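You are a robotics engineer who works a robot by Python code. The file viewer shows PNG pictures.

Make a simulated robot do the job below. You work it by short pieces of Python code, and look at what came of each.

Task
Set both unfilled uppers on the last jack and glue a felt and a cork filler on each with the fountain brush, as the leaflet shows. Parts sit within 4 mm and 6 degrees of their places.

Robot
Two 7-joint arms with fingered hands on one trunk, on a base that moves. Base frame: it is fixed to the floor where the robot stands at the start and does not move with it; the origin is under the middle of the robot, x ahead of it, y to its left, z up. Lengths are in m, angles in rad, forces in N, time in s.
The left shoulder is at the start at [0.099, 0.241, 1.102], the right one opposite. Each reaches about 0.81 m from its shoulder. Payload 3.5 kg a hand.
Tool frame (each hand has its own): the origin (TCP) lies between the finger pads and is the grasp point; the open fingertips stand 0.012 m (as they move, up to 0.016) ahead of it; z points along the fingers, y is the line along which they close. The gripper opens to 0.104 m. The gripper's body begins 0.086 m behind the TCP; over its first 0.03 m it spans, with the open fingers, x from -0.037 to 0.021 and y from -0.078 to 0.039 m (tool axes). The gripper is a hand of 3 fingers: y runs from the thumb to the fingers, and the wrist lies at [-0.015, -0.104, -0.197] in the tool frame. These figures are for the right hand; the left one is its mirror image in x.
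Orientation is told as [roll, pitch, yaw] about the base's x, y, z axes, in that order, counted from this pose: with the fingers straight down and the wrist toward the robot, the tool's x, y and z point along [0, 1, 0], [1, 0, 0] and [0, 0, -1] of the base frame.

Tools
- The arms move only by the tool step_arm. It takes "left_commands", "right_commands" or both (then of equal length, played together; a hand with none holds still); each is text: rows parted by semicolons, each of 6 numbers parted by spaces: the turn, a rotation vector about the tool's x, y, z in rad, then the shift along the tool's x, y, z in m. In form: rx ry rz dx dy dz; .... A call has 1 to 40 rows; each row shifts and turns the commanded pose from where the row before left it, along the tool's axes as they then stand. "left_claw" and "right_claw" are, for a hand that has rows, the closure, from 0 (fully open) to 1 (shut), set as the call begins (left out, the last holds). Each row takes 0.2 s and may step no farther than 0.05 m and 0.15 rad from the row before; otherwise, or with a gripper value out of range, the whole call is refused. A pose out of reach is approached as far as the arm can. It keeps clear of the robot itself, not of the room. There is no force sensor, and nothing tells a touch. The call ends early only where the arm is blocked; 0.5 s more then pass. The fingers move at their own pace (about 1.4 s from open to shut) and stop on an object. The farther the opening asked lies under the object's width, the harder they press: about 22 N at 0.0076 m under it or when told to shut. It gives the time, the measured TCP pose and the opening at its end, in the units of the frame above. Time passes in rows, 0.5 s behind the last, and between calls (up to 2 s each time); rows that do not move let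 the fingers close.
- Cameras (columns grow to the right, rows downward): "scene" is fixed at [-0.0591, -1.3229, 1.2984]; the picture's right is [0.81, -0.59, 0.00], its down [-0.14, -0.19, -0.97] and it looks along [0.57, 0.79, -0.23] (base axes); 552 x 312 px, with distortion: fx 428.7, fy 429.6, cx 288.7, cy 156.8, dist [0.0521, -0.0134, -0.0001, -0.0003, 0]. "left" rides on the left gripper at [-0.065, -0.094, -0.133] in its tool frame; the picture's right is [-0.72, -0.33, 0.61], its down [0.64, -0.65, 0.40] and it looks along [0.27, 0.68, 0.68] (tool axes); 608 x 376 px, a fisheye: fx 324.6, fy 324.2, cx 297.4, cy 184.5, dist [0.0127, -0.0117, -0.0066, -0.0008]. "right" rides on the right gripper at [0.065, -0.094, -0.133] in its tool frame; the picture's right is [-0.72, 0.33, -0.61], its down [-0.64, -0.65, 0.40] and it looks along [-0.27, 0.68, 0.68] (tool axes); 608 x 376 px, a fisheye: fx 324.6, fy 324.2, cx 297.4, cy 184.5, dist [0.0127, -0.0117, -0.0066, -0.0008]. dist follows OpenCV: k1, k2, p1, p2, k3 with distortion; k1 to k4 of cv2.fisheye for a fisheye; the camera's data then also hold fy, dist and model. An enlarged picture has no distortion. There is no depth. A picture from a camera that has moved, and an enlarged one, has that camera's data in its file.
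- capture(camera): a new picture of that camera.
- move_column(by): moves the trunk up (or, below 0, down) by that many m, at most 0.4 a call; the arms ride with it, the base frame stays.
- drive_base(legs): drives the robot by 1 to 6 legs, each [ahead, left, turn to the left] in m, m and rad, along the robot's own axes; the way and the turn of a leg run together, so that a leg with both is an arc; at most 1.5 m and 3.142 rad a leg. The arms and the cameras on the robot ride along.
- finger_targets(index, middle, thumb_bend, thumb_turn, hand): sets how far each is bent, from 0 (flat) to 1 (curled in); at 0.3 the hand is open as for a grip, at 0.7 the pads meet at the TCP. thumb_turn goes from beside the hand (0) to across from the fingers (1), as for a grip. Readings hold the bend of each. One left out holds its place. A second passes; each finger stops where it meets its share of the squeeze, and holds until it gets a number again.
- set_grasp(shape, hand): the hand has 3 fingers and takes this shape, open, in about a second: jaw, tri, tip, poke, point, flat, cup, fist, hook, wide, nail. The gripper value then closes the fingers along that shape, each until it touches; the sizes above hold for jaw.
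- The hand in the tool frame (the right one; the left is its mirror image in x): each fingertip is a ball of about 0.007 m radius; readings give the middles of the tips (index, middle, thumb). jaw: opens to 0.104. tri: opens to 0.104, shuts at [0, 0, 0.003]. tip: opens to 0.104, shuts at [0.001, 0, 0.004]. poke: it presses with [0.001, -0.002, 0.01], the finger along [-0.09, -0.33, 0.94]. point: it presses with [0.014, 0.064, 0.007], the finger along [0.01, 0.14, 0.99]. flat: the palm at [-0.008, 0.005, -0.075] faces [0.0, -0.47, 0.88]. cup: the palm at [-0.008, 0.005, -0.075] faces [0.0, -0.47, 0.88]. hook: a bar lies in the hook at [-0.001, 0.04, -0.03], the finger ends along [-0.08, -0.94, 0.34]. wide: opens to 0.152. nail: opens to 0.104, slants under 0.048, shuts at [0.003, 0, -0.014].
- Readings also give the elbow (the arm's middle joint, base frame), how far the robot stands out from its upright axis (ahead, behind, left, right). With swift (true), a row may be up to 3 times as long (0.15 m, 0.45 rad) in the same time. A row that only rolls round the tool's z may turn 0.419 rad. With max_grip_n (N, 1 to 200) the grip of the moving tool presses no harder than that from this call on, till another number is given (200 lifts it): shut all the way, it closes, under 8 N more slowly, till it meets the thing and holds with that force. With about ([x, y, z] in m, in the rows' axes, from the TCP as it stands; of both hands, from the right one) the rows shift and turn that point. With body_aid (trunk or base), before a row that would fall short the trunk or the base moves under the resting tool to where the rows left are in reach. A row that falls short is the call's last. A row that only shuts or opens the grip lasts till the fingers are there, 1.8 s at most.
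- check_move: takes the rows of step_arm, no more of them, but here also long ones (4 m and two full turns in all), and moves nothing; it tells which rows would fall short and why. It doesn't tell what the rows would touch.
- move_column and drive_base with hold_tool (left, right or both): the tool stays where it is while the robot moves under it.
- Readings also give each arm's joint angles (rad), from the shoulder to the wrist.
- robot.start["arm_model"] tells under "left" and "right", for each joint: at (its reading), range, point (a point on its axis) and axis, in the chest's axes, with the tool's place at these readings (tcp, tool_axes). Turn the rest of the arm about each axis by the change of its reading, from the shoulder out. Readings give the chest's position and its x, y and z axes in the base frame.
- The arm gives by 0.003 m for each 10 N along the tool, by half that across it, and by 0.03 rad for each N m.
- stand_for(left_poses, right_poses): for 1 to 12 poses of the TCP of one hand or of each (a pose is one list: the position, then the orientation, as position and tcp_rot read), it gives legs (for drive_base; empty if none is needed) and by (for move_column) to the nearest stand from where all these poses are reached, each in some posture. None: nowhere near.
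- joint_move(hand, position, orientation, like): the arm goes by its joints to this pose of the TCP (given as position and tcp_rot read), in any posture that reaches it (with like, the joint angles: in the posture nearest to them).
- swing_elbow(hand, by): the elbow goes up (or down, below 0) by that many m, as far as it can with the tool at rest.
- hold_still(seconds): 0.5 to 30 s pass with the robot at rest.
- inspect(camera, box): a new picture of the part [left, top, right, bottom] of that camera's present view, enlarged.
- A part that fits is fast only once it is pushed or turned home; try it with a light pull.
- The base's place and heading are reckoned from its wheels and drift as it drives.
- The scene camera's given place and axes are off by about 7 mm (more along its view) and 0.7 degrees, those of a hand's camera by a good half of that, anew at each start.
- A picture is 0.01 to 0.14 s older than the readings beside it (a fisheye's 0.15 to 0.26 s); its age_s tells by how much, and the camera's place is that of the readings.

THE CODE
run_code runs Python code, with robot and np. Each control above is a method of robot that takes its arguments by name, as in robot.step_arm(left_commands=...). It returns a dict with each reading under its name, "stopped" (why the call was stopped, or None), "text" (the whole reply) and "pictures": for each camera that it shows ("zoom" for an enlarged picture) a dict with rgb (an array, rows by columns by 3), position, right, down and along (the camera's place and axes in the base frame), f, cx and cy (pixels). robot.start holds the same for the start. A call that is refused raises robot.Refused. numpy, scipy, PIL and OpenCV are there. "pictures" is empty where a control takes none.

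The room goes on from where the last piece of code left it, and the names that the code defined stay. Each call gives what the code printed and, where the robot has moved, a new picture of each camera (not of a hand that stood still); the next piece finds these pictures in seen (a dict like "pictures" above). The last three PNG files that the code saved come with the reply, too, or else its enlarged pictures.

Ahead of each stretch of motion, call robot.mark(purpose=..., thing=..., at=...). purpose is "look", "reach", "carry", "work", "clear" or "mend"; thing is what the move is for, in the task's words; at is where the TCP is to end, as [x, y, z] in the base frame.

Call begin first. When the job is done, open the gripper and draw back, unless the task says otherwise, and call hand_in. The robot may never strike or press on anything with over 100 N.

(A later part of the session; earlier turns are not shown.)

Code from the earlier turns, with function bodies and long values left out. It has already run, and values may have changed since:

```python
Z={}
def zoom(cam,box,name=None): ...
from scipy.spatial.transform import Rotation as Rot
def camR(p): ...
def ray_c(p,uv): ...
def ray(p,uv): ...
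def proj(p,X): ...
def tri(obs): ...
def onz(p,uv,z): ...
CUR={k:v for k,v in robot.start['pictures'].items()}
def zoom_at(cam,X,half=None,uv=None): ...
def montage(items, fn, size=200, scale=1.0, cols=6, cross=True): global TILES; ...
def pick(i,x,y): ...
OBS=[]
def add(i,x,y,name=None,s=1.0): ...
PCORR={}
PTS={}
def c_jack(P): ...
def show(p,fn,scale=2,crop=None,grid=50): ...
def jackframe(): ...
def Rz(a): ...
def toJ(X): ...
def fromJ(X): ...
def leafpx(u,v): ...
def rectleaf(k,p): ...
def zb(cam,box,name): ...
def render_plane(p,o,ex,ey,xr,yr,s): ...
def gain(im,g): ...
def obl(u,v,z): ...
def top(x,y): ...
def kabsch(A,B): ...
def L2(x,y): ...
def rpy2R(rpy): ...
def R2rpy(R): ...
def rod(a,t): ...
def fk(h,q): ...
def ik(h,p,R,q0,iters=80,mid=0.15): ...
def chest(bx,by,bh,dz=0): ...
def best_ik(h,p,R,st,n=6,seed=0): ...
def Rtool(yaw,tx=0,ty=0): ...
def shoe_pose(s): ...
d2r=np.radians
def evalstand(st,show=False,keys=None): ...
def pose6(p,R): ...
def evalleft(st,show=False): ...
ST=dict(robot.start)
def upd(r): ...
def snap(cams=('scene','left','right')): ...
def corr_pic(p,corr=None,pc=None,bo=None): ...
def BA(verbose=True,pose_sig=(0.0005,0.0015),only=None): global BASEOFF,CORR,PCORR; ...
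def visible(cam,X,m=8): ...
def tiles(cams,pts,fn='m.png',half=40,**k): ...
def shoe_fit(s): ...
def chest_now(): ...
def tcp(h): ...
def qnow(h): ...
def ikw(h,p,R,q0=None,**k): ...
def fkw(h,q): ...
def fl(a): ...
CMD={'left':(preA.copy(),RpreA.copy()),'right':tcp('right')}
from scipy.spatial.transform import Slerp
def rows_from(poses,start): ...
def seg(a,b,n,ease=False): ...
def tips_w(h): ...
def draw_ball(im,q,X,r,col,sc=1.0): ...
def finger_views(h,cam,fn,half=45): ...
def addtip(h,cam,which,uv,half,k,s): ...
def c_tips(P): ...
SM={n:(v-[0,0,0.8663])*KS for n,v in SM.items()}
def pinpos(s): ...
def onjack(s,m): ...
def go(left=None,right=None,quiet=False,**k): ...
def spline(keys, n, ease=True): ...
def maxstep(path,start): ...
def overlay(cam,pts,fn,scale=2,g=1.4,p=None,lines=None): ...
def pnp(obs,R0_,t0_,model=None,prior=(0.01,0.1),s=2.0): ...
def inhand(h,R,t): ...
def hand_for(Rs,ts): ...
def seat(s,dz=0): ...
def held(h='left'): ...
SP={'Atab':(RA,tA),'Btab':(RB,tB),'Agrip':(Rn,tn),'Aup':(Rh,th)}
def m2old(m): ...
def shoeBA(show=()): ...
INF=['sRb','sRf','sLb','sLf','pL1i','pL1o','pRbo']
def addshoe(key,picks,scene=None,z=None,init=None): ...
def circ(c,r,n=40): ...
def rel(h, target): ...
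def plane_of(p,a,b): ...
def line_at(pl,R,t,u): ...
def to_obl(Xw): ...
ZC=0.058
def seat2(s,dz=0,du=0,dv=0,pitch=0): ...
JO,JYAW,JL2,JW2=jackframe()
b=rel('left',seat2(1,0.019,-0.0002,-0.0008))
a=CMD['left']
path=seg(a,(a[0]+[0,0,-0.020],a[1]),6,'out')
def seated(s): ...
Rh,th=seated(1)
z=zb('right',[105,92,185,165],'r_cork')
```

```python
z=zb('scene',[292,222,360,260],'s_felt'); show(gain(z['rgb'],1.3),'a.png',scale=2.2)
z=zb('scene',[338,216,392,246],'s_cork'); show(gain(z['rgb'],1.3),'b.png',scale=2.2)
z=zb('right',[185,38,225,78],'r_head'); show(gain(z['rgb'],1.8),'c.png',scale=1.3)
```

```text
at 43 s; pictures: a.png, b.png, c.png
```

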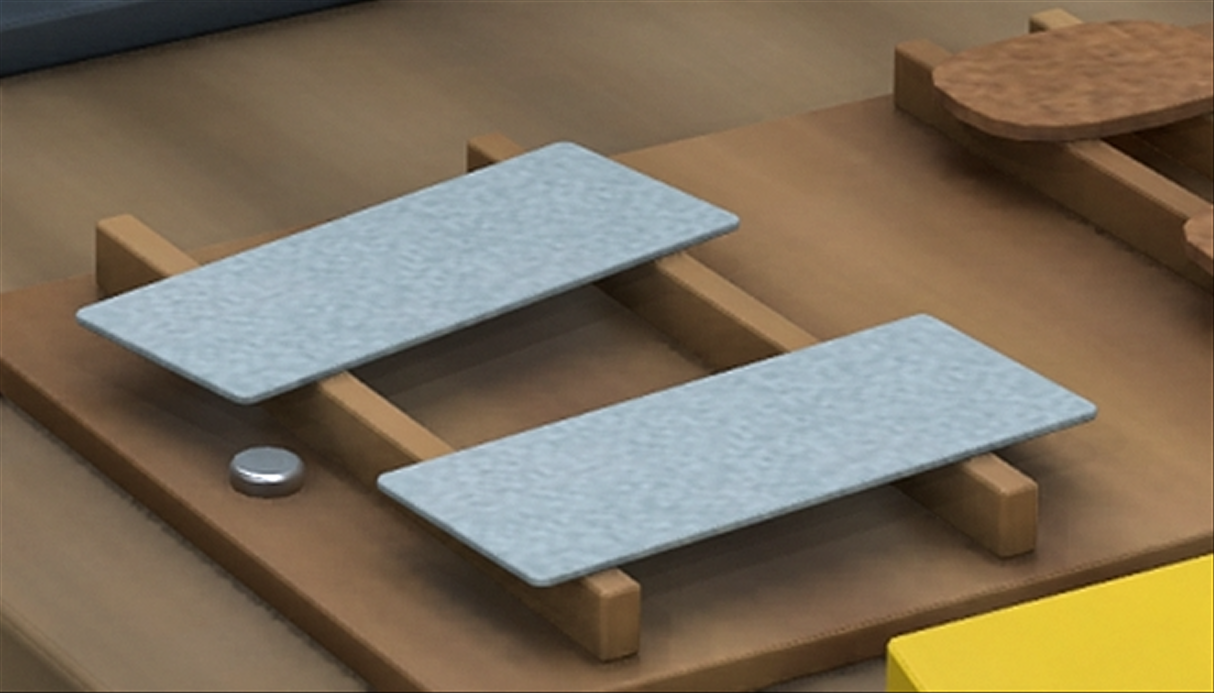

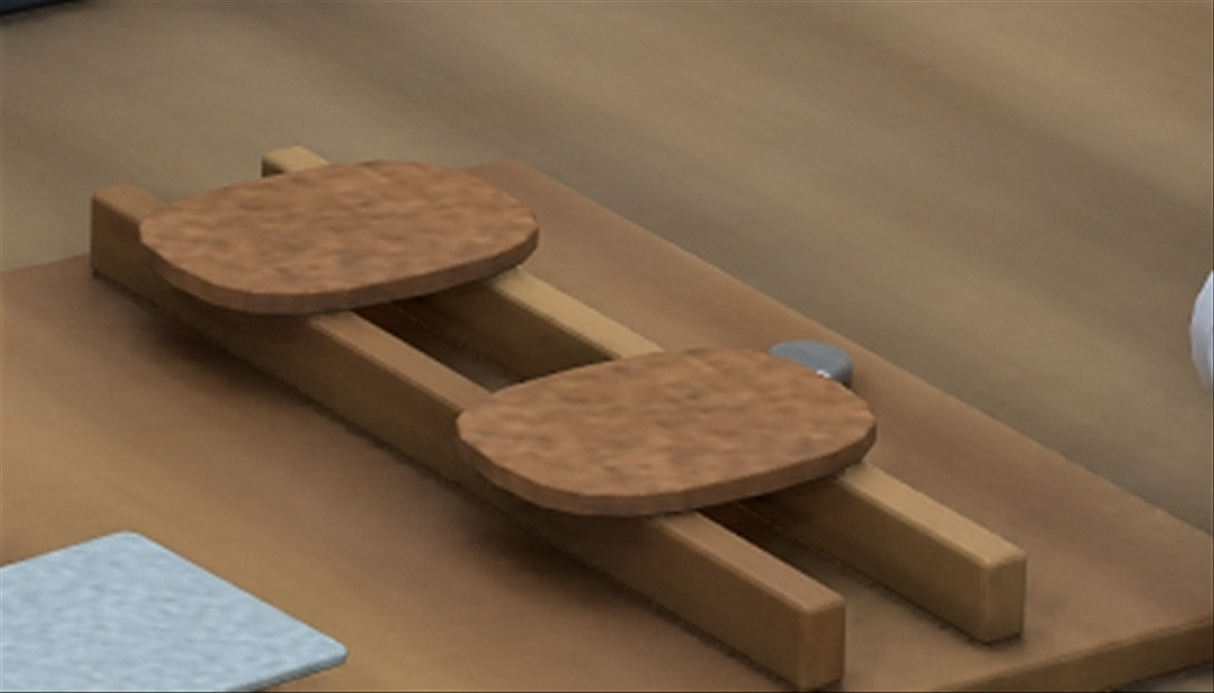

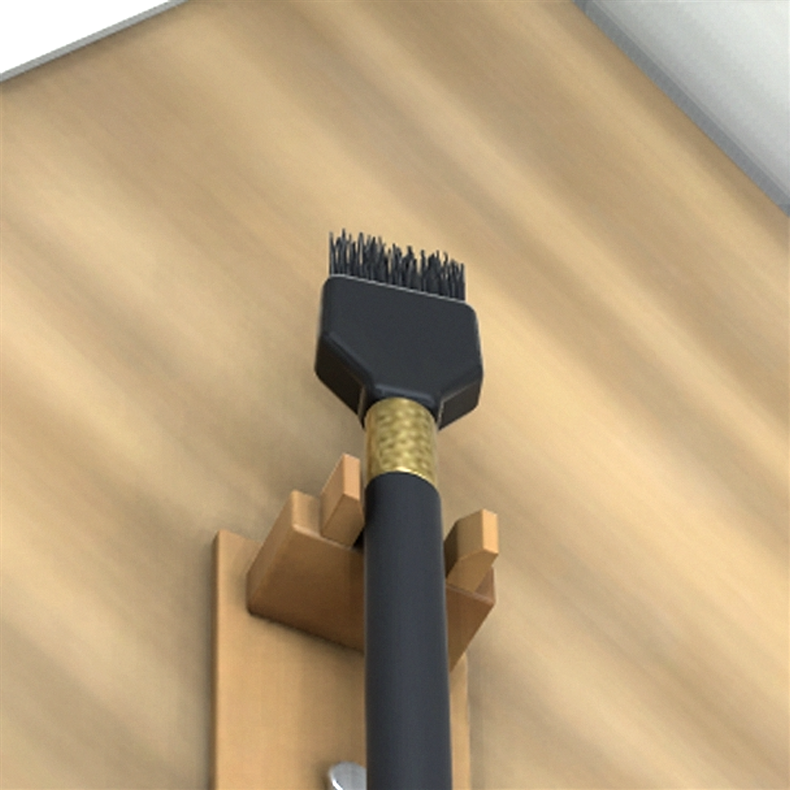

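```python
lb2=corr_pic(Z['l_brush2']); rbr=corr_pic(Z['r_br']); sb=corr_pic(Z['s_brush'])
A7=lambda *a:np.array(a)/1.7
BP={}
for n,(a,b) in {'forkFL':((310,414),(495,290)),'forkFR':((339,353),(615,340)),'forkBL':((655,359),(500,624)),'forkBR':((687,290),(629,666)),'headL':((134,458),(476,118)),'headR':((158,387),(600,143)),'end':((1022,285),(555,967)),'scr':((467,446),(494,555))}.items():
    X,res=tri([(lb2,L2(*a)),(rbr,A7(*b))]+([(sb,(226,245))] if n=='end' else [])); BP[n]=X; print(n,X,res)
pl=[plane_of(Z['l_brush2'],L2(320,400),L2(700,341)),plane_of(Z['r_br'],A7(540,320),A7(549,660))]
bd=np.cross(pl[0][0],pl[1][0]); bd/=np.linalg.norm(bd)*np.sign(bd[0]); 
mid=np.mean([BP[k] for k in BP if k.startswith('fork')],0)
bc=np.linalg.solve(np.array([pl[0][0],pl[1][0],bd]),np.array([pl[0][1],pl[1][1],bd@mid])); print('axis',bc,bd,np.degrees(np.arctan2(bd[1],bd[0])))
def along(q,uv):
    d=ray(q,uv)[0]; A=np.array([bd,-d]).T; s=np.linalg.lstsq(A,q['position']-bc,rcond=None)[0]; return s[0]
for n,c in {'tip':(98,438),'head':(143,430),'headend':(236,413),'handle0':(303,402),'handle1':(722,338),'bulbend':(1022,285)}.items(): print(n,along(lb2,L2(*c)))
for n in BP: print(n,(BP[n]-bc)@np.array([bd,np.cross([0,0,1],bd),[0,0,1]]).T)
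print('handle dia',np.linalg.norm(np.cross(ray(rbr,A7(508,450))[0],ray(rbr,A7(579,450))[0]))*np.linalg.norm(bc-rbr['position']),'bristle w',np.linalg.norm(np.diff(onz(rbr,[A7(478,100),A7(594,122)],bc[2]+0.003),axis=0)))
rf,sf=corr_pic(Z['r_felt']),corr_pic(Z['s_felt'])
FC={}
for n,(a,b) in {'1a':((453,195),(564,139)),'1b':((632,290),(744,218)),'1c':((338,634),(243,402)),'1d':((121,541),(71,315)),'2a':((798,393),(922,311)),'2b':((946,489),(1102,410)),'2c':((668,816),(539,584)),'2d':((491,716),(373,479))}.items():
    X,res=tri([(rf,A7(*a)),(sf,np.array(b)/2.2)]); FC[n]=X; print(n,X,res)
rc,sc=corr_pic(Z['r_cork']),corr_pic(Z['s_cork'])
print(tri([(rc,A7(371,400)),(sc,np.array([339,228])/2.2)]),tri([(rc,A7(726,694)),(sc,np.array([667,422])/2.2)]))
print('rail top',tri([(rc,A7(996,840)),(sc,np.array([1003,560])/2.2)]),'rail foot',tri([(rc,A7(976,864)),(sc,np.array([988,643])/2.2)]))
```

```text
forkFL [ 0.8228 -0.6131  0.8915] [0.0005 0.0005]
forkFR [ 0.8364 -0.6374  0.8904] [0.0008 0.0008]
forkBL [ 0.7432 -0.6545  0.8911] [0.0006 0.0006]
forkBR [ 0.7564 -0.679   0.8904] [0.0008 0.0008]
headL [ 0.8697 -0.5862  0.8873] [0.0001 0.0001]
headR [ 0.8827 -0.609   0.894 ] [0.0001 0.0001]
end [ 0.681  -0.6986  0.8873] [0.0008 0.001  0.0005]
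scr [ 0.794  -0.6431  0.8558] [0.0007 0.0007]
axis [ 0.7888 -0.644   0.8863] [0.8822 0.4702 0.0258] 28.05525486851966
tip 0.11486605964117187
head 0.09999757302644129
headend 0.07073066477386633
handle0 0.05068471884115903
handle1 -0.05743011722470711
bulbend -0.11959861832895109
forkFL [0.0447 0.0112 0.0052]
forkFR [ 0.0452 -0.0166  0.0041]
forkBL [-0.045   0.0121  0.0048]
forkBR [-0.0449 -0.0156  0.0041]
headL [0.0986 0.013  0.001 ]
headR [ 0.0995 -0.0133  0.0077]
end [-0.1207  0.0026  0.001 ]
scr [ 0.0043 -0.0017 -0.0305]
handle dia 0.014400892921056091 bristle w 0.029044835358104194
1a [ 0.5822 -0.5532  0.8686] [0.0002 0.0002]
1b [ 0.5844 -0.5888  0.8686] [0.0003 0.0003]
1c [ 0.4937 -0.594   0.868 ] [0. 0.]
1d [ 0.4914 -0.5593  0.8682] [0.0001 0.0001]
2a [ 0.5832 -0.6261  0.8686] [0.0001 0.0001]
2b [ 0.5816 -0.6619  0.8681] [0.0002 0.0002]
2c [ 0.4908 -0.6573  0.8681] [0.0001 0.0001]
2d [ 0.4927 -0.6222  0.8682] [0.0001 0.0001]
(array([ 0.6567, -0.5808,  0.8692]), array([0.0007, 0.0007])) (array([ 0.6472, -0.6414,  0.8692]), array([0.0006, 0.0006]))
rail top (array([ 0.6533, -0.6841,  0.867 ]), array([0.0007, 0.0007])) rail foot (array([ 0.6531, -0.6835,  0.8578]), array([0., 0.]))
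at 43 s; pictures: none, as the robot has not moved
```

```python
def campose(h,p,R):
    s=-1 if h=='left' else 1; pc=dict(CUR[h]); 
    p0,R0_=tcp(h); q=corr_pic(CUR[h],pc=np.zeros(6)); Rc=R@R0_.T@camR(q)
    pc['position']=p+R@R0_.T@(q['position']-p0); pc['right'],pc['down'],pc['along']=Rc.T; return pc
sole=[seated(s)[0]@np.array([u,0,z])+seated(s)[1] for s in (1,-1) for u,z in ((-0.016,0.146),(-0.106,0.168),(-0.19,0.162))]
print(np.array(sole))
for p,yaw,ty in [([0.66,-0.06,1.11],-80,8),([0.66,-0.05,1.12],-70,8),([0.68,-0.05,1.12],-75,0),([0.66,-0.08,1.14],-70,0),([0.62,-0.08,1.14],-65,0),([0.68,-0.08,1.14],-80,0)]:
    R=Rtool(d2r(yaw),0,d2r(ty)); q=campose('left',np.array(p),R); qq,err,mg,P=ikw('left',np.array(p),R)
    d=np.mean(sole,0)-q['position']
    print(p,yaw,ty,proj(q,sole).round().tolist(),'el',round(np.degrees(np.arcsin(d[2]/np.linalg.norm(d)))),round(np.linalg.norm(d),2),round(err,4),round(mg,2),qq.round(2))
BYAW=np.arctan2(bd[1],bd[0]); RBR=Rtool(BYAW-d2r(90)); print(RBR)
preBr=bc+[0,0,0.075]
sl=Slerp([0,1],Rot.from_matrix([CMD['right'][1],RBR]))
pathR=spline([CMD['right'],(np.array([0.56,-0.655,1.11]),sl(0.45).as_matrix()),(np.array([0.73,-0.635,1.04]),sl(0.9).as_matrix()),(preBr,RBR)],20); print(maxstep(pathR,CMD['right']))
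print(robot.check_move(right_commands=rows_from(pathR+[(bc,RBR)],CMD['right']))['text'])
q=qnow('right')
for p,R in pathR[1::2]+[(bc,RBR)]:
    q,err,mg,P=ikw('right',p,R,q,iters=30,mid=0.03); T=p+np.array([[0,0.074,0],[-0.028,0.074,-0.06]])@R.T
    print(p,q.round(2),'elbow',P[3].round(2),'post dist',np.hypot(*(T[:,:2]-PTS['post'][:2]).T).round(3))
```

```text
[[ 0.7342 -0.3132  1.0125]
 [ 0.645  -0.3013  1.0345]
 [ 0.5617 -0.2902  1.0285]
 [ 0.7186 -0.4283  1.0126]
 [ 0.6294 -0.4164  1.0346]
 [ 0.5461 -0.4053  1.0286]]
[0.66, -0.06, 1.11] -80 8 [[274.0, 120.0], [310.0, 70.0], [367.0, 28.0], [268.0, 69.0], [297.0, 24.0], [343.0, -11.0]] el -28 0.45 0.0 0.48 [ 2.23  1.12 -1.43  1.67 -1.03  1.47  2.52]
[0.66, -0.05, 1.12] -70 8 [[299.0, 92.0], [340.0, 48.0], [402.0, 14.0], [298.0, 39.0], [332.0, -2.0], [382.0, -32.0]] el -30 0.44 0.0 0.3 [ 2.27  1.15 -1.43  1.71 -1.12  1.46  2.7 ]
[0.68, -0.05, 1.12] -75 0 [[292.0, 105.0], [339.0, 62.0], [401.0, 32.0], [290.0, 56.0], [329.0, 16.0], [379.0, -9.0]] el -31 0.46 0.0 0.47 [ 2.29  1.03 -1.53  1.45 -0.96  1.53  2.53]
[0.66, -0.08, 1.14] -70 0 [[304.0, 124.0], [353.0, 87.0], [420.0, 62.0], [306.0, 68.0], [347.0, 32.0], [401.0, 9.0]] el -35 0.44 0.0 0.26 [ 2.37  1.02 -1.55  1.56 -0.98  1.48  2.74]
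[0.62, -0.08, 1.14] -65 0 [[292.0, 126.0], [339.0, 95.0], [405.0, 74.0], [301.0, 68.0], [341.0, 36.0], [396.0, 16.0]] el -35 0.44 0.0 0.06 [ 2.41  1.12 -1.52  1.77 -1.01  1.46  2.94]
[0.68, -0.08, 1.14] -80 0 [[293.0, 138.0], [340.0, 93.0], [402.0, 61.0], [286.0, 85.0], [324.0, 45.0], [374.0, 17.0]] el -34 0.45 0.0 0.45 [ 2.33  0.93 -1.57  1.38 -0.9   1.55  2.49]
[[ 0.8825  0.4703  0.    ]
 [ 0.4703 -0.8825  0.    ]
 [ 0.      0.     -1.    ]]
(np.float64(0.02978321576809723), np.float64(0.07446780785531634))
right hand would fall short: row 16, 17, 18, 19, 20, 21 (row 16: joint 2 at its end (1 is at the shoulder); short by 0.019 m and 0.017 rad; another posture of the arm reaches the last pose; with body_aid the robot looks for a place from which the rows are in reach)
right fingertips at the last pose, as now bent (base frame): [[0.822, -0.692, 0.883], [0.807, -0.701, 0.882], [0.762, -0.591, 0.884]]
[ 0.4517 -0.7323  1.152 ] [ 0.86  2.19 -0.08  2.04  2.07 -1.26  0.42] elbow [ 0.09 -0.76  1.25] post dist [0.122 0.124]
[ 0.4779 -0.7048  1.1421] [ 0.69  2.21  0.08  2.09  2.   -1.21  0.66] elbow [ 0.11 -0.76  1.27] post dist [0.106 0.104]
[ 0.5129 -0.6763  1.1285] [ 0.45  2.28  0.25  2.12  1.91 -1.17  0.95] elbow [ 0.15 -0.75  1.3 ] post dist [0.094 0.086]
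[ 0.5552 -0.6562  1.1119] [ 0.2   2.37  0.42  2.07  1.83 -1.16  1.21] elbow [ 0.2  -0.73  1.32] post dist [0.086 0.07 ]
[ 0.6059 -0.6463  1.0939] [-0.07  2.46  0.56  1.93  1.75 -1.21  1.41] elbow [ 0.27 -0.72  1.32] post dist [0.086 0.062]
[ 0.6618 -0.639   1.0748] [-0.35  2.54  0.74  1.72  1.66 -1.32  1.54] elbow [ 0.34 -0.7   1.3 ] post dist [0.108 0.081]
[ 0.7116 -0.6354  1.0519] [-0.65  2.57  1.    1.48  1.51 -1.49  1.6 ] elbow [ 0.39 -0.7   1.26] post dist [0.139 0.111]
[ 0.7481 -0.6359  1.0229] [-0.89  2.57  1.22  1.29  1.33 -1.58  1.59] elbow [ 0.42 -0.7   1.21] post dist [0.164 0.136]
[ 0.7734 -0.64    0.9877] [-1.05  2.57  1.34  1.16  1.2  -1.6   1.58] elbow [ 0.44 -0.7   1.17] post dist [0.182 0.154]
[ 0.7888 -0.644   0.9613] [-1.14  2.57  1.39  1.08  1.13 -1.58  1.57] elbow [ 0.44 -0.7   1.15] post dist [0.194 0.166]
[ 0.7888 -0.644   0.8863] [-1.15  2.57  1.22  1.11  1.17 -1.42  1.7 ] elbow [ 0.44 -0.7   1.14] post dist [0.194 0.166]
at 43 s; pictures: scene
```

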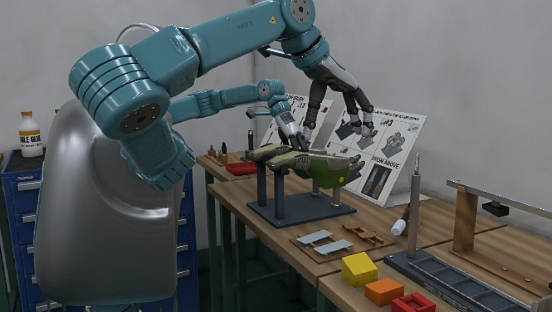

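```python
def handpts(h,p,R):
    s=-1 if h=='left' else 1
    L=np.array([[0.006,0.059,0.003],[-0.011,0.059,0.004],[0,-0.06,0.002],[0,0.06,-0.04],[0,-0.06,-0.04],[0,0.03,-0.08],[0,-0.05,-0.1],[0.065,-0.094,-0.133],[-0.015,-0.07,-0.153],[-0.015,-0.104,-0.197]])*[s,1,1]
    return p+L@R.T, np.array([0.008,0.008,0.008,0.014,0.014,0.03,0.035,0.025,0.05,0.055])
def postdist(X): 
    X=np.atleast_2d(X); dz=np.maximum(X[:,2]-PTS['post'][2],0); return np.hypot(np.hypot(*(X[:,:2]-PTS['post'][:2]).T),dz)-0.011
def shoedist(X):
    X=np.atleast_2d(X); out=[]
    for s in (1,-1):
        R,t=seated(s); m=(X-t)@R; d=np.maximum(np.abs(m-[-0.089,-0.001,0.115])-[0.128,0.041,0.058],0); out.append(np.linalg.norm(d,axis=1))
    return np.min(out,0)
def clear_report(h,q):
    t,R,P=fkw(h,q); X,r=handpts(h,t,R); fa=np.linspace(P[3],P[5],6)
    X=np.r_[X,fa]; r=np.r_[r,[0.055]*6]
    return f'tcp {t.round(3)} elbow {P[3].round(2)} post {(postdist(X)-r).min():.3f} shoes {(shoedist(X)-r).min():.3f}'
for pre in [bc+[0,0,0.085],bc+[-0.02,0.01,0.14]]:
    qB,err,mg,P=ikw('right',pre,RBR,[1.8,0.33,-1.35,0.85,0.8,-1.65,1.4]); print(qB,err,mg)
    for s in np.linspace(0,1,11): print(round(s,1),clear_report('right',qnow('right')*(1-s)+qB*s))
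```

```text
[ 1.9532  0.4173 -1.6133  1.0242  1.0339 -1.6344  1.5046] 3.8172209348236364e-16 0.37269969612154163
0.0 tcp [ 0.436 -0.753  1.157] elbow [ 0.07 -0.76  1.25] post 0.141 shoes 0.324
0.1 tcp [ 0.455 -0.79   1.13 ] elbow [ 0.09 -0.79  1.2 ] post 0.116 shoes 0.353
0.2 tcp [ 0.482 -0.812  1.091] elbow [ 0.12 -0.81  1.16] post 0.096 shoes 0.352
0.3 tcp [ 0.519 -0.818  1.048] elbow [ 0.16 -0.83  1.12] post 0.074 shoes 0.342
0.4 tcp [ 0.561 -0.808  1.006] elbow [ 0.21 -0.83  1.1 ] post 0.043 shoes 0.323
0.5 tcp [ 0.605 -0.785  0.969] elbow [ 0.26 -0.82  1.08] post 0.017 shoes 0.292
0.6 tcp [ 0.648 -0.755  0.942] elbow [ 0.31 -0.81  1.07] post -0.025 shoes 0.253
0.7 tcp [ 0.687 -0.722  0.925] elbow [ 0.36 -0.78  1.08] post -0.043 shoes 0.201
0.8 tcp [ 0.723 -0.691  0.923] elbow [ 0.41 -0.75  1.09] post 0.015 shoes 0.143
0.9 tcp [ 0.757 -0.666  0.937] elbow [ 0.44 -0.71  1.11] post 0.065 shoes 0.091
1.0 tcp [ 0.789 -0.644  0.971] elbow [ 0.47 -0.66  1.14] post 0.116 shoes 0.066
[ 2.1136  0.4362 -1.7103  1.1045  1.1765 -1.6945  1.5283] 1.7053980663828993e-16 0.31260079668956364
0.0 tcp [ 0.436 -0.753  1.157] elbow [ 0.07 -0.76  1.25] post 0.141 shoes 0.324
0.1 tcp [ 0.452 -0.785  1.13 ] elbow [ 0.09 -0.79  1.2 ] post 0.118 shoes 0.350
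0.2 tcp [ 0.478 -0.803  1.093] elbow [ 0.12 -0.81  1.16] post 0.096 shoes 0.345
0.3 tcp [ 0.514 -0.804  1.054] elbow [ 0.16 -0.83  1.12] post 0.067 shoes 0.331
0.4 tcp [ 0.555 -0.789  1.019] elbow [ 0.2  -0.83  1.1 ] post 0.029 shoes 0.308
0.5 tcp [ 0.598 -0.763  0.99 ] elbow [ 0.26 -0.82  1.09] post -0.009 shoes 0.274
0.6 tcp [ 0.639 -0.731  0.97 ] elbow [ 0.31 -0.81  1.09] post -0.015 shoes 0.234
0.7 tcp [ 0.677 -0.698  0.961] elbow [ 0.36 -0.78  1.1 ] post -0.020 shoes 0.192
0.8 tcp [ 0.711 -0.671  0.966] elbow [ 0.4  -0.75  1.12] post 0.040 shoes 0.147
0.9 tcp [ 0.741 -0.65   0.986] elbow [ 0.43 -0.71  1.15] post 0.093 shoes 0.110
1.0 tcp [ 0.769 -0.634  1.026] elbow [ 0.45 -0.66  1.18] post 0.142 shoes 0.096
at 43 s; pictures: none, as the robot has not moved
```

```python
for pre,yaw in [(np.array([0.60,-0.60,1.15]),-30),(np.array([0.63,-0.59,1.14]),-40),(np.array([0.58,-0.62,1.13]),-25)]:
    R=Rtool(d2r(yaw))
    for q0 in ([2.0,1.0,-1.4,1.9,1.4,-1.6,1.3],):
        qB,err,mg,P=ikw('right',pre,R,q0,mid=0.02); print(qB,err,mg)
        for s in np.linspace(0,1,6): print(round(s,1),clear_report('right',qnow('right')*(1-s)+qB*s))
# elbow swing in place
q=qnow('right'); p,R=tcp('right')
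for k in range(8):
    q,err,mg,P=ikw('right',p,R,q+[0.12,-0.12,-0.12,0,0,0,0],mid=0.0,iters=30); print(q.round(2),P[3].round(3),round(mg,2))
```

```text
[ 2.4068  0.8584 -1.47    1.8522  1.468  -1.8595  1.287 ] 1.9389054847796381e-16 0.14759939138247002
0.0 tcp [ 0.436 -0.753  1.157] elbow [ 0.07 -0.76  1.25] post 0.141 shoes 0.324
0.2 tcp [ 0.447 -0.766  1.115] elbow [ 0.09 -0.8   1.17] post 0.119 shoes 0.329
0.4 tcp [ 0.487 -0.74   1.085] elbow [ 0.15 -0.83  1.12] post 0.074 shoes 0.289
0.6 tcp [ 0.536 -0.692  1.082] elbow [ 0.23 -0.83  1.12] post 0.046 shoes 0.231
0.8 tcp [ 0.575 -0.64   1.105] elbow [ 0.3  -0.81  1.15] post 0.087 shoes 0.180
1.0 tcp [ 0.6  -0.6   1.15] elbow [ 0.35 -0.76  1.22] post 0.128 shoes 0.154
[ 2.4043  0.7362 -1.5586  1.7415  1.4237 -1.8784  1.443 ] 2.4025917617071355e-16 0.12869225548736973
0.0 tcp [ 0.436 -0.753  1.157] elbow [ 0.07 -0.76  1.25] post 0.141 shoes 0.324
0.2 tcp [ 0.452 -0.769  1.109] elbow [ 0.1  -0.8   1.17] post 0.113 shoes 0.330
0.4 tcp [ 0.501 -0.74   1.075] elbow [ 0.17 -0.83  1.12] post 0.059 shoes 0.281
0.6 tcp [ 0.557 -0.685  1.068] elbow [ 0.26 -0.82  1.11] post 0.034 shoes 0.217
0.8 tcp [ 0.601 -0.629  1.09 ] elbow [ 0.33 -0.79  1.16] post 0.086 shoes 0.157
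1.0 tcp [ 0.63 -0.59  1.14] elbow [ 0.37 -0.73  1.24] post 0.130 shoes 0.131
[ 2.3472  0.9947 -1.412   1.9733  1.4665 -1.8234  1.2011] 5.69790729482793e-17 0.1836810823436068
0.0 tcp [ 0.436 -0.753  1.157] elbow [ 0.07 -0.76  1.25] post 0.141 shoes 0.324
0.2 tcp [ 0.442 -0.764  1.115] elbow [ 0.09 -0.8   1.18] post 0.124 shoes 0.328
0.4 tcp [ 0.474 -0.743  1.084] elbow [ 0.14 -0.82  1.13] post 0.086 shoes 0.295
0.6 tcp [ 0.517 -0.702  1.077] elbow [ 0.21 -0.83  1.11] post 0.055 shoes 0.244
0.8 tcp [ 0.554 -0.656  1.093] elbow [ 0.28 -0.82  1.14] post 0.076 shoes 0.195
1.0 tcp [ 0.58 -0.62  1.13] elbow [ 0.32 -0.78  1.2 ] post 0.107 shoes 0.165
[ 0.96  2.16 -0.15  1.97  2.1  -1.32  0.26] [ 0.077 -0.767  1.237] 0.41
[ 0.98  2.1  -0.12  1.97  2.06 -1.37  0.29] [ 0.083 -0.776  1.226] 0.47
[ 0.99  2.04 -0.09  1.97  2.02 -1.43  0.32] [ 0.091 -0.786  1.213] 0.53
[ 1.    1.97 -0.05  1.97  1.97 -1.5   0.35] [ 0.101 -0.795  1.2  ] 0.51
[ 1.01  1.9  -0.    1.97  1.92 -1.57  0.38] [ 0.112 -0.804  1.187] 0.44
[ 1.    1.82  0.06  1.97  1.88 -1.64  0.41] [ 0.126 -0.812  1.173] 0.36
[ 0.97  1.75  0.15  1.97  1.84 -1.72  0.43] [ 0.14  -0.818  1.16 ] 0.29
[ 0.97  1.76  0.14  1.97  1.84 -1.71  0.43] [ 0.139 -0.818  1.16 ] 0.29
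at 43 s; pictures: none, as the robot has not moved
```

```python
a=CMD['left']; a1=(a[0]+[0,0,0.003],a[1])
park=(np.array([0.675,-0.085,1.14]),Rtool(d2r(-73),0,0))
sl=Slerp([0,1],Rot.from_matrix([a[1],park[1]]))
path=seg(a,a1,3)+spline([a1,(a[0]+[0,0.002,0.07],a[1]),(np.array([0.674,-0.24,1.11]),sl(0.35).as_matrix()),park],15)
print(maxstep(path,a),robot.check_move(left_commands=rows_from(path,a))['text'])
robot.mark(purpose='clear',thing='second upper',at=fl(park[0]))
go(left=path,left_claw=0.18)
wp=np.array([0.565,-0.60,1.115]); Rwp=Rtool(d2r(-22))
qW,err,mg,P=ikw('right',wp,Rwp,[2.0,1.0,-1.4,1.9,1.4,-1.6,1.3],mid=0.02); print(qW,err,mg)
for s in np.linspace(0,1,8): print(round(s,1),clear_report('right',qnow('right')*(1-s)+qW*s))
```

```text
(np.float64(0.028705056059114276), np.float64(0.06838456213022699)) every row is in reach
left fingertips at the last pose, as now bent (base frame): [[0.678, -0.118, 1.136], [0.694, -0.114, 1.137], [0.664, -0.054, 1.137]]
left t 47.2 at [ 0.6747 -0.0855  1.1397] err mm [-0.3 -0.5 -0.3] rot deg [ 0.07 -0.04  0.06] open 0.086 q [2.206, 0.949, -1.337, 1.473, -1.052, 1.573, 2.709] elbow [0.4715, 0.1538, 1.1816]
[ 2.3325  1.0102 -1.3952  2.0747  1.4945 -1.8068  1.2483] 1.6997261452441783e-16 0.20029224652374755
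0.0 tcp [ 0.436 -0.752  1.158] elbow [ 0.07 -0.76  1.25] post 0.142 shoes 0.323
0.1 tcp [ 0.435 -0.76   1.126] elbow [ 0.08 -0.79  1.2 ] post 0.132 shoes 0.325
0.3 tcp [ 0.451 -0.749  1.097] elbow [ 0.1  -0.81  1.15] post 0.113 shoes 0.308
0.4 tcp [ 0.476 -0.725  1.078] elbow [ 0.14 -0.82  1.12] post 0.086 shoes 0.278
0.6 tcp [ 0.503 -0.693  1.072] elbow [ 0.19 -0.83  1.11] post 0.072 shoes 0.239
0.7 tcp [ 0.529 -0.658  1.077] elbow [ 0.25 -0.82  1.12] post 0.082 shoes 0.200
0.9 tcp [ 0.55  -0.626  1.092] elbow [ 0.29 -0.81  1.15] post 0.109 shoes 0.167
1.0 tcp [ 0.565 -0.6    1.115] elbow [ 0.32 -0.79  1.19] post 0.129 shoes 0.144
at 47 s; pictures: scene, left
```

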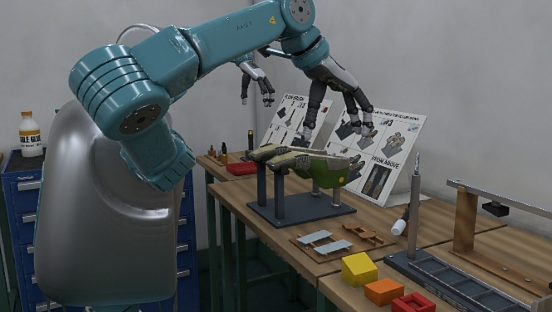

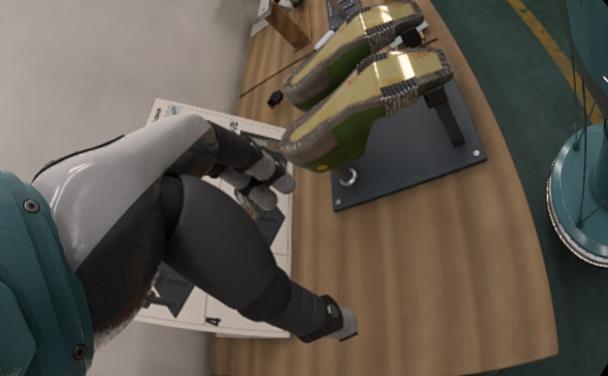

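```python
robot.mark(purpose='reach',thing='fountain brush',at=fl(bc))
r=upd(robot.joint_move(hand='right',position=fl(wp),orientation=fl(R2rpy(Rwp)),like=fl(qW)))
print(ST['time'],tcp('right')[0],ST['right_joint angles'],ST['right_elbow'])
CMD['right']=(wp.copy(),Rwp.copy())
sl=Slerp([0,1],Rot.from_matrix([Rwp,RBR])); preBr=bc+[0,0,0.06]
pathR=spline([CMD['right'],(np.array([0.72,-0.63,1.04]),sl(0.8).as_matrix()),(preBr,RBR)],14); print(maxstep(pathR,CMD['right']))
print(robot.check_move(right_commands=rows_from(pathR+[(bc,RBR)],CMD['right']))['text'])
q=qnow('right')
for p,R in pathR[1::2]+[(bc,RBR)]:
    q,err,mg,P=ikw('right',p,R,q,iters=30,mid=0.02); print(q.round(2),clear_report('right',q))
```

```text
50.1 [ 0.5652 -0.601   1.1156] [2.009, 0.997, -1.164, 2.11, 1.354, -1.874, 1.241] [0.3305, -0.7836, 1.1858]
(np.float64(0.025810994088781222), np.float64(0.07766018295307417))
every row is in reach
right fingertips at the last pose, as now bent (base frame): [[0.821, -0.692, 0.883], [0.807, -0.701, 0.882], [0.761, -0.592, 0.884]]
[ 2.05  0.94 -1.26  2.03  1.3  -1.87  1.31] tcp [ 0.589 -0.605  1.112] elbow [ 0.34 -0.78  1.19] post 0.117 shoes 0.139
[ 2.07  0.86 -1.38  1.89  1.23 -1.85  1.39] tcp [ 0.625 -0.611  1.1  ] elbow [ 0.36 -0.76  1.2 ] post 0.105 shoes 0.128
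[ 2.05  0.76 -1.48  1.72  1.16 -1.82  1.48] tcp [ 0.667 -0.62   1.078] elbow [ 0.39 -0.74  1.2 ] post 0.104 shoes 0.115
[ 2.01  0.65 -1.55  1.51  1.1  -1.76  1.53] tcp [ 0.708 -0.628  1.049] elbow [ 0.41 -0.72  1.19] post 0.114 shoes 0.107
[ 1.95  0.55 -1.61  1.3   1.06 -1.68  1.55] tcp [ 0.745 -0.635  1.015] elbow [ 0.43 -0.69  1.18] post 0.126 shoes 0.092
[ 1.88  0.46 -1.63  1.11  1.02 -1.6   1.55] tcp [ 0.772 -0.641  0.975] elbow [ 0.45 -0.67  1.16] post 0.123 shoes 0.060
[ 1.83  0.39 -1.64  0.96  1.   -1.53  1.53] tcp [ 0.789 -0.644  0.946] elbow [ 0.46 -0.65  1.14] post 0.119 shoes 0.050
[ 1.72  0.38 -1.66  0.95  0.95 -1.45  1.59] tcp [ 0.789 -0.644  0.886] elbow [ 0.46 -0.65  1.11] post 0.114 shoes 0.038
at 50 s; pictures: scene, right
```

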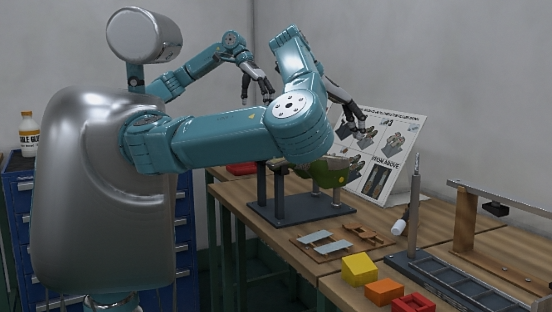

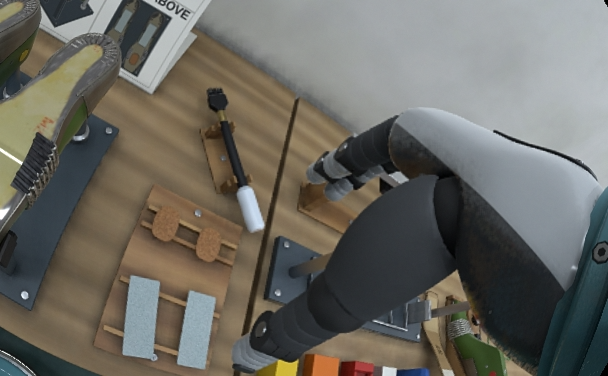

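```python
snap()
tiles(['right','left'],{n:PTS[n] for n in ['scr_farR','scr_nearR','scr_farL','scr_nearL','rk_scrFar','rk_scrNear','br_scr']},half=45)
z=zb('left',[275,0,465,150],'l_soles0'); show(gain(z['rgb'],1.3),'a.png',scale=2)
z=zb('right',[180,80,290,240],'r_br2'); show(gain(z['rgb'],1.4),'b.png',scale=1.7)
```

```text
at 50 s; pictures: m.png, a.png, b.png
```

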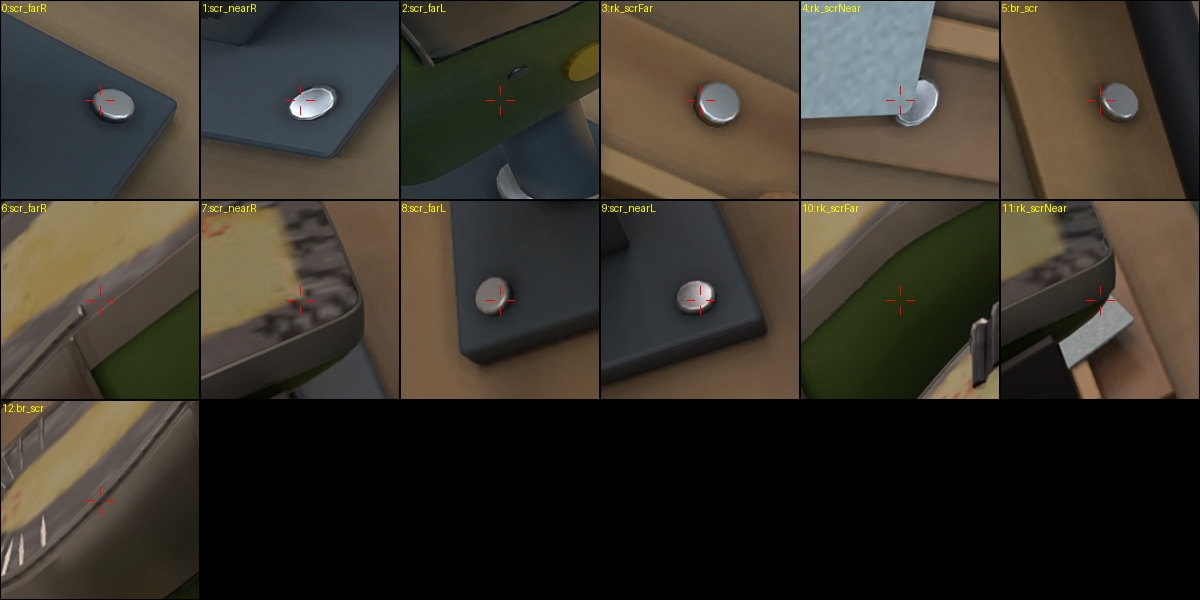

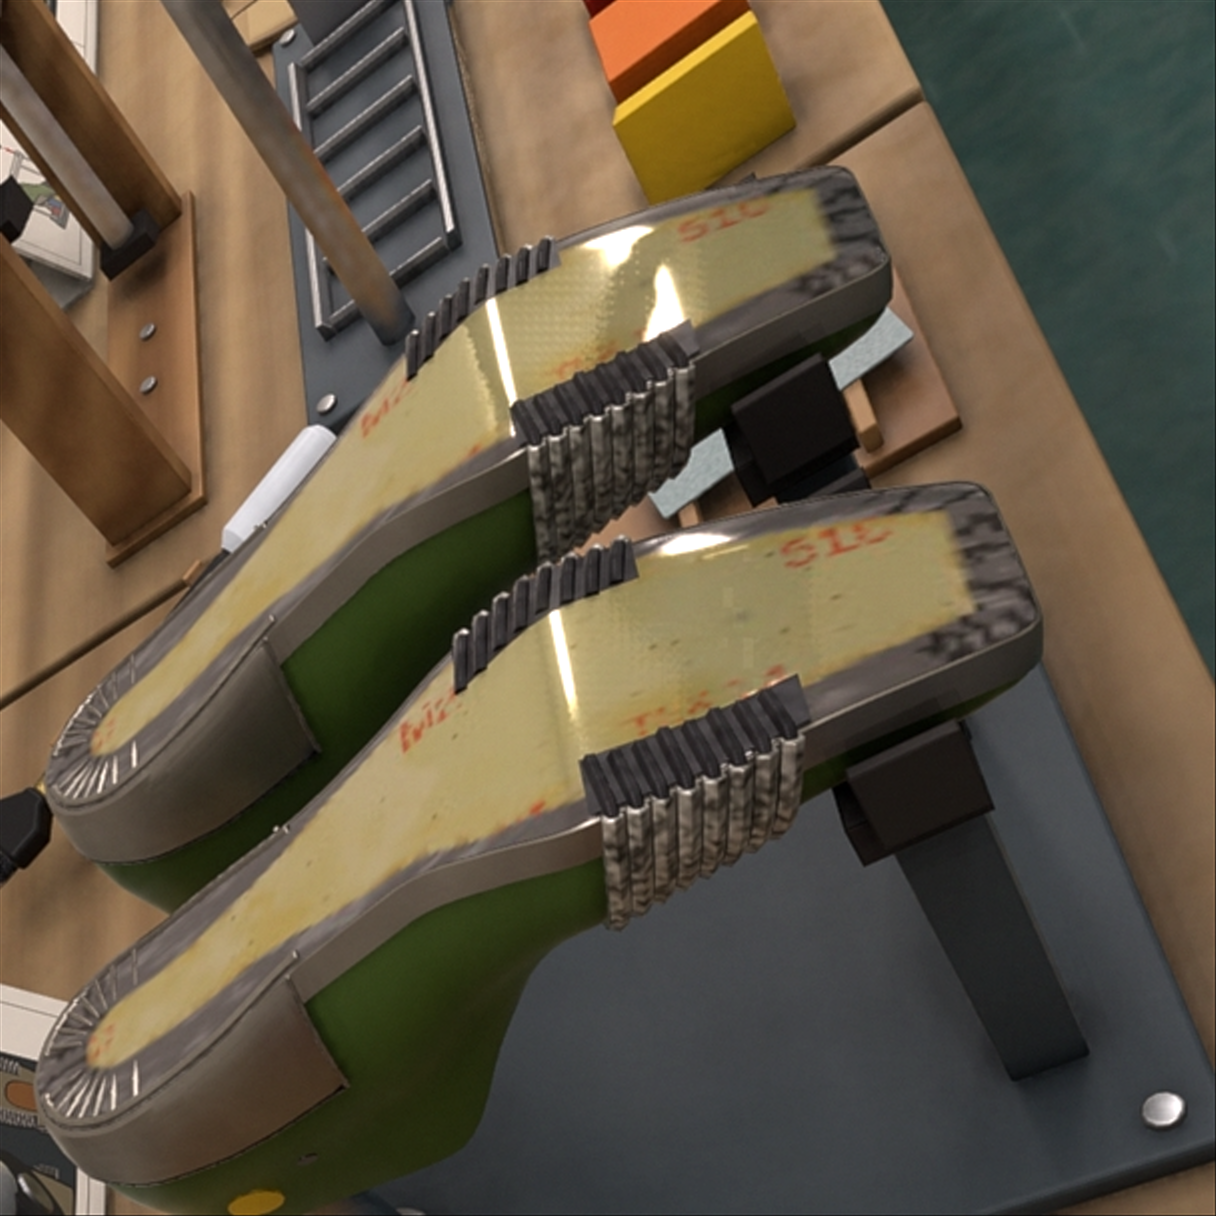

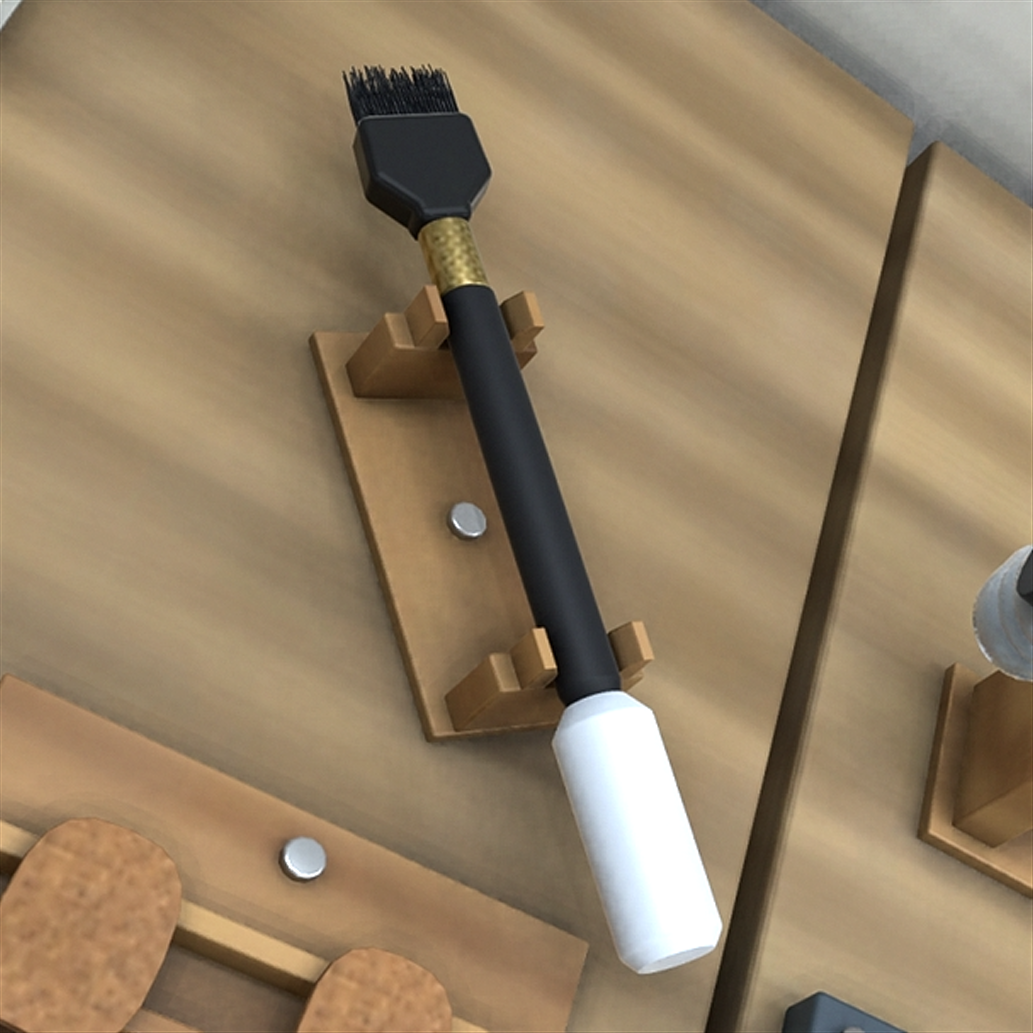

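```python
PEND=[pick(i,*xy)+(1.5,) for i,xy in {0:(114,104),1:(312,101),3:(719,102),4:(916,101),5:(1120,101)}.items()]
for i,xy in {8:(491,295),9:(696,295)}.items(): add(i,*xy,s=1.5)
z=zb('right',[0,0,140,240],'r_soles0')
pathR=spline([CMD['right'],(np.array([0.72,-0.63,1.04]),sl(0.8).as_matrix()),(preBr,RBR)],14)
go(right=pathR+[pathR[-1]]*2,right_claw=0.55)
print(ST['right_fingertips'],ST['right_bend'])
snap()
tiles(['right'],{n:PTS[n] for n in ['rk_scrFar','br_scr','post']}|{n:BP[n] for n in BP if n!='scr'},half=60,size=300,cols=4)
z=zb('scene',[370,130,460,245],'s_fing'); show(gain(z['rgb'],1.4),'a.png',scale=2.2)
```

```text
right t 53.4 at [ 0.789  -0.6444  0.9451] err mm [ 0.2 -0.4 -1.2] rot deg [ 0.08 -0.02  0.07] open 0.0462 q [1.808, 0.393, -1.587, 0.963, 0.955, -1.557, 1.517] elbow [0.4603, -0.6482, 1.1365]
[[0.0059, 0.0311, 0.004], [-0.0112, 0.0303, 0.0033], [0.0003, -0.0301, 0.0029]] [0.52, 0.52, 0.52, 1.0]
at 53 s; pictures: scene, right, m.png, a.png
```

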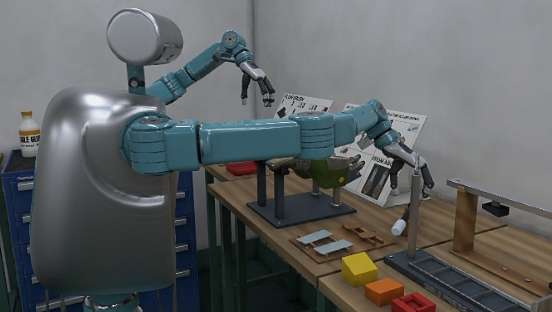

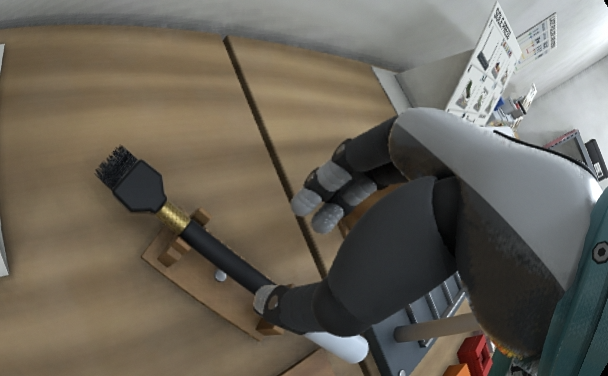

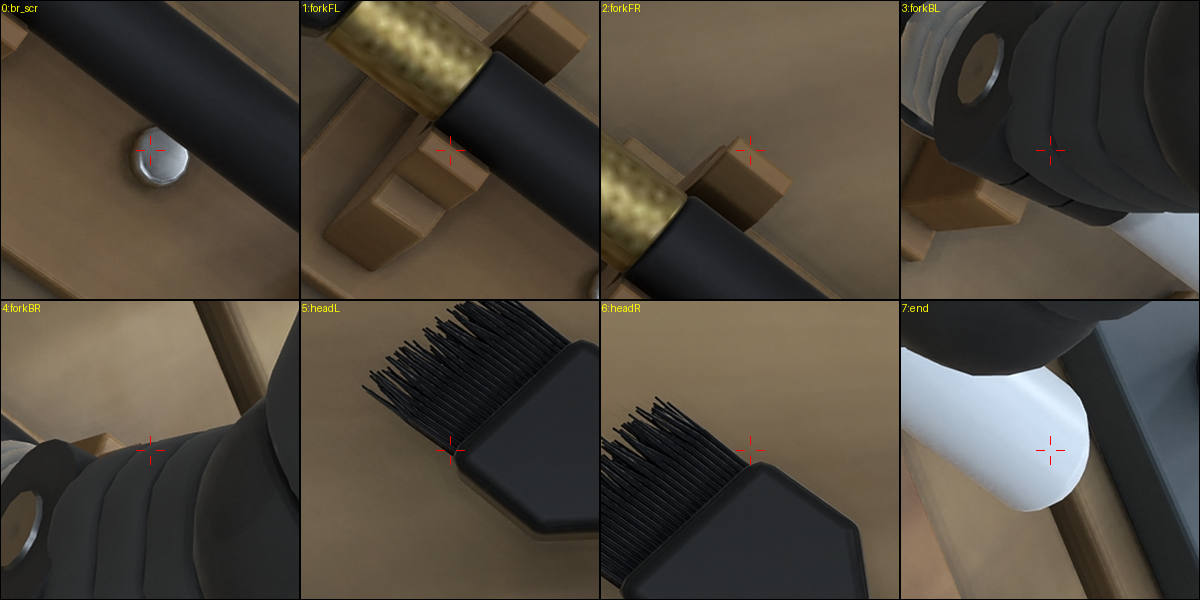

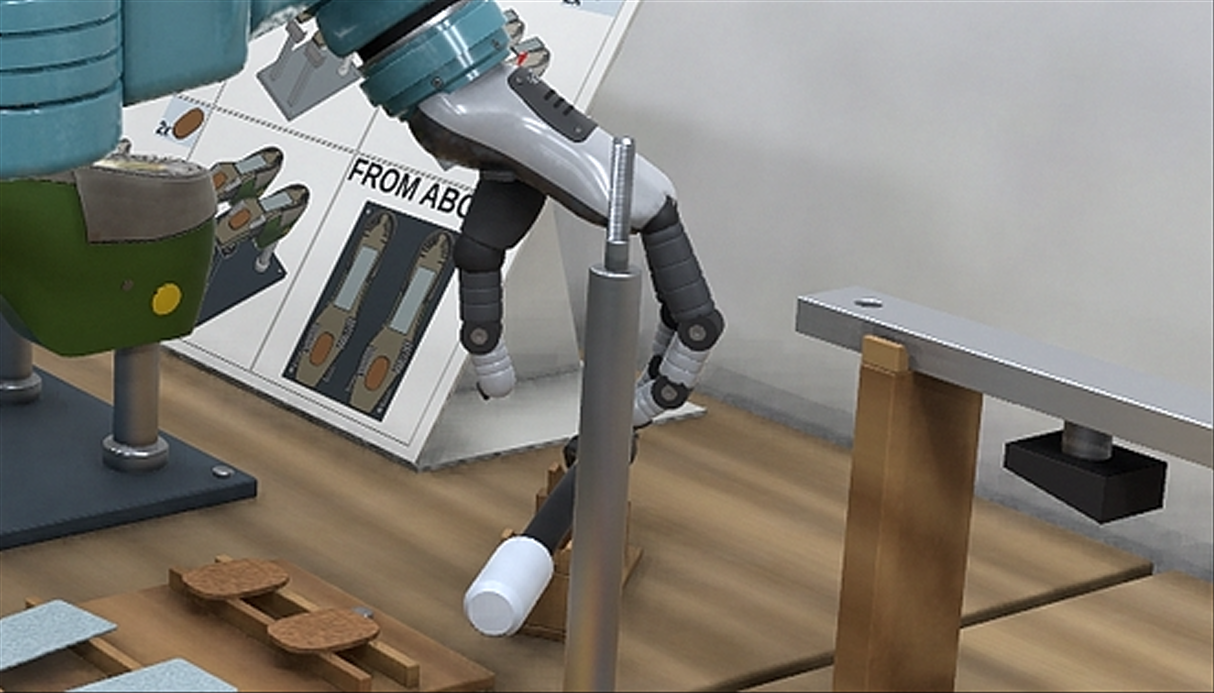

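```python
OBS+=PEND
add(0,161,156,s=2)
B7={'forkFL':((310,414),(495,290),(435,305)),'forkFR':((339,353),(615,340),(535,311)),'forkBL':((655,359),(500,624),(546,649)),'forkBR':((687,290),(629,666),(644,641)),'end':((1022,285),(555,967),(679,958))}
for n,(a,b,c) in B7.items():
    OBS.append((n,Z['l_brush2'],np.array(L2(*a)),1.5)); OBS.append((n,Z['r_br'],A7(*b),1.5)); OBS.append((n,Z['r_br2'],A7(*c),1.5)); PTS[n]=BP[n]
add(1,455,158,s=3); add(2,762,168,s=3)
OBS.append(('end',Z['s_brush'],np.array([226,245.]),1.5)); OBS.append(('end',Z['s_fing'],np.array([490,611])/2.2,1.0)); OBS.append(('post',Z['s_fing'],np.array([624,140])/2.2,1.0))
BA(only=list(B7)+['br_scr','rk_scrFar','shL','shR']); JO,JYAW,JL2,JW2=jackframe()
print({k:v for k,v in PCORR.items() if k[0]=='right'})
z=zb('right',[80,125,290,330],'r_br3'); show(gain(z['rgb'],1.6),'a.png',scale=1.8)
```

```text
scene [-0.0054  0.0054 -0.0073  0.0014 -0.011   0.0033] sd [0.0022 0.0013 0.0021 0.0012 0.0018 0.0016]
left [ 0.0005  0.0007 -0.0082  0.0018  0.0035  0.0065] sd [0.0006 0.0006 0.0009 0.0013 0.0011 0.0012]
right [-0.002  -0.0007  0.0042 -0.0032 -0.0091  0.0033] sd [0.0007 0.0006 0.0008 0.0017 0.0016 0.0014]
base [-0.0013  0.0017 -0.0041]
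br_scr [ 0.7931 -0.6431  0.8561] sd [0.0006 0.0007 0.0009]
end [ 0.6805 -0.6985  0.8878] sd [0.0007 0.0007 0.0008]
forkBL [ 0.7418 -0.6539  0.8923] sd [0.0013 0.0008 0.0016]
forkBR [ 0.7547 -0.6782  0.8916] sd [0.0014 0.0009 0.0017]
forkFL [ 0.8224 -0.6127  0.8916] sd [0.0008 0.0008 0.0012]
forkFR [ 0.8342 -0.6368  0.8917] sd [0.0008 0.0008 0.0012]
rk_scrFar [ 0.6912 -0.6214  0.8581] sd [0.0005 0.0006 0.0007]
shL [ 0.7501 -0.3159  0.9245] sd [0.0005 0.0006 0.0008]
shR [ 0.7343 -0.4309  0.9245] sd [0.0004 0.0006 0.0008]
rms 0.6254272025392394 []
{('right', 0): array([ 0.0001, -0.    ,  0.0001, -0.    , -0.0006,  0.0002]), ('right', 1): array([-0.    ,  0.0001,  0.0002, -0.0005,  0.0002,  0.0006]), ('right', 3): array([-0.0002, -0.0007,  0.0002, -0.001 ,  0.    , -0.0009]), ('right', 6): array([ 0.    , -0.0002, -0.0001, -0.0011,  0.0005, -0.0009]), ('right', 11): array([ 0.0001, -0.    ,  0.    , -0.0002, -0.0004, -0.0003]), ('right', 14): array([ 0.0002,  0.    ,  0.0001,  0.    , -0.001 ,  0.0001]), ('right', 15): array([-0.0001,  0.0007, -0.0006,  0.0037,  0.0013,  0.0009]), ('right', 16): array([ 0.0002, -0.0001,  0.    , -0.0002, -0.0004,  0.0002])}
at 53 s; pictures: a.png
```

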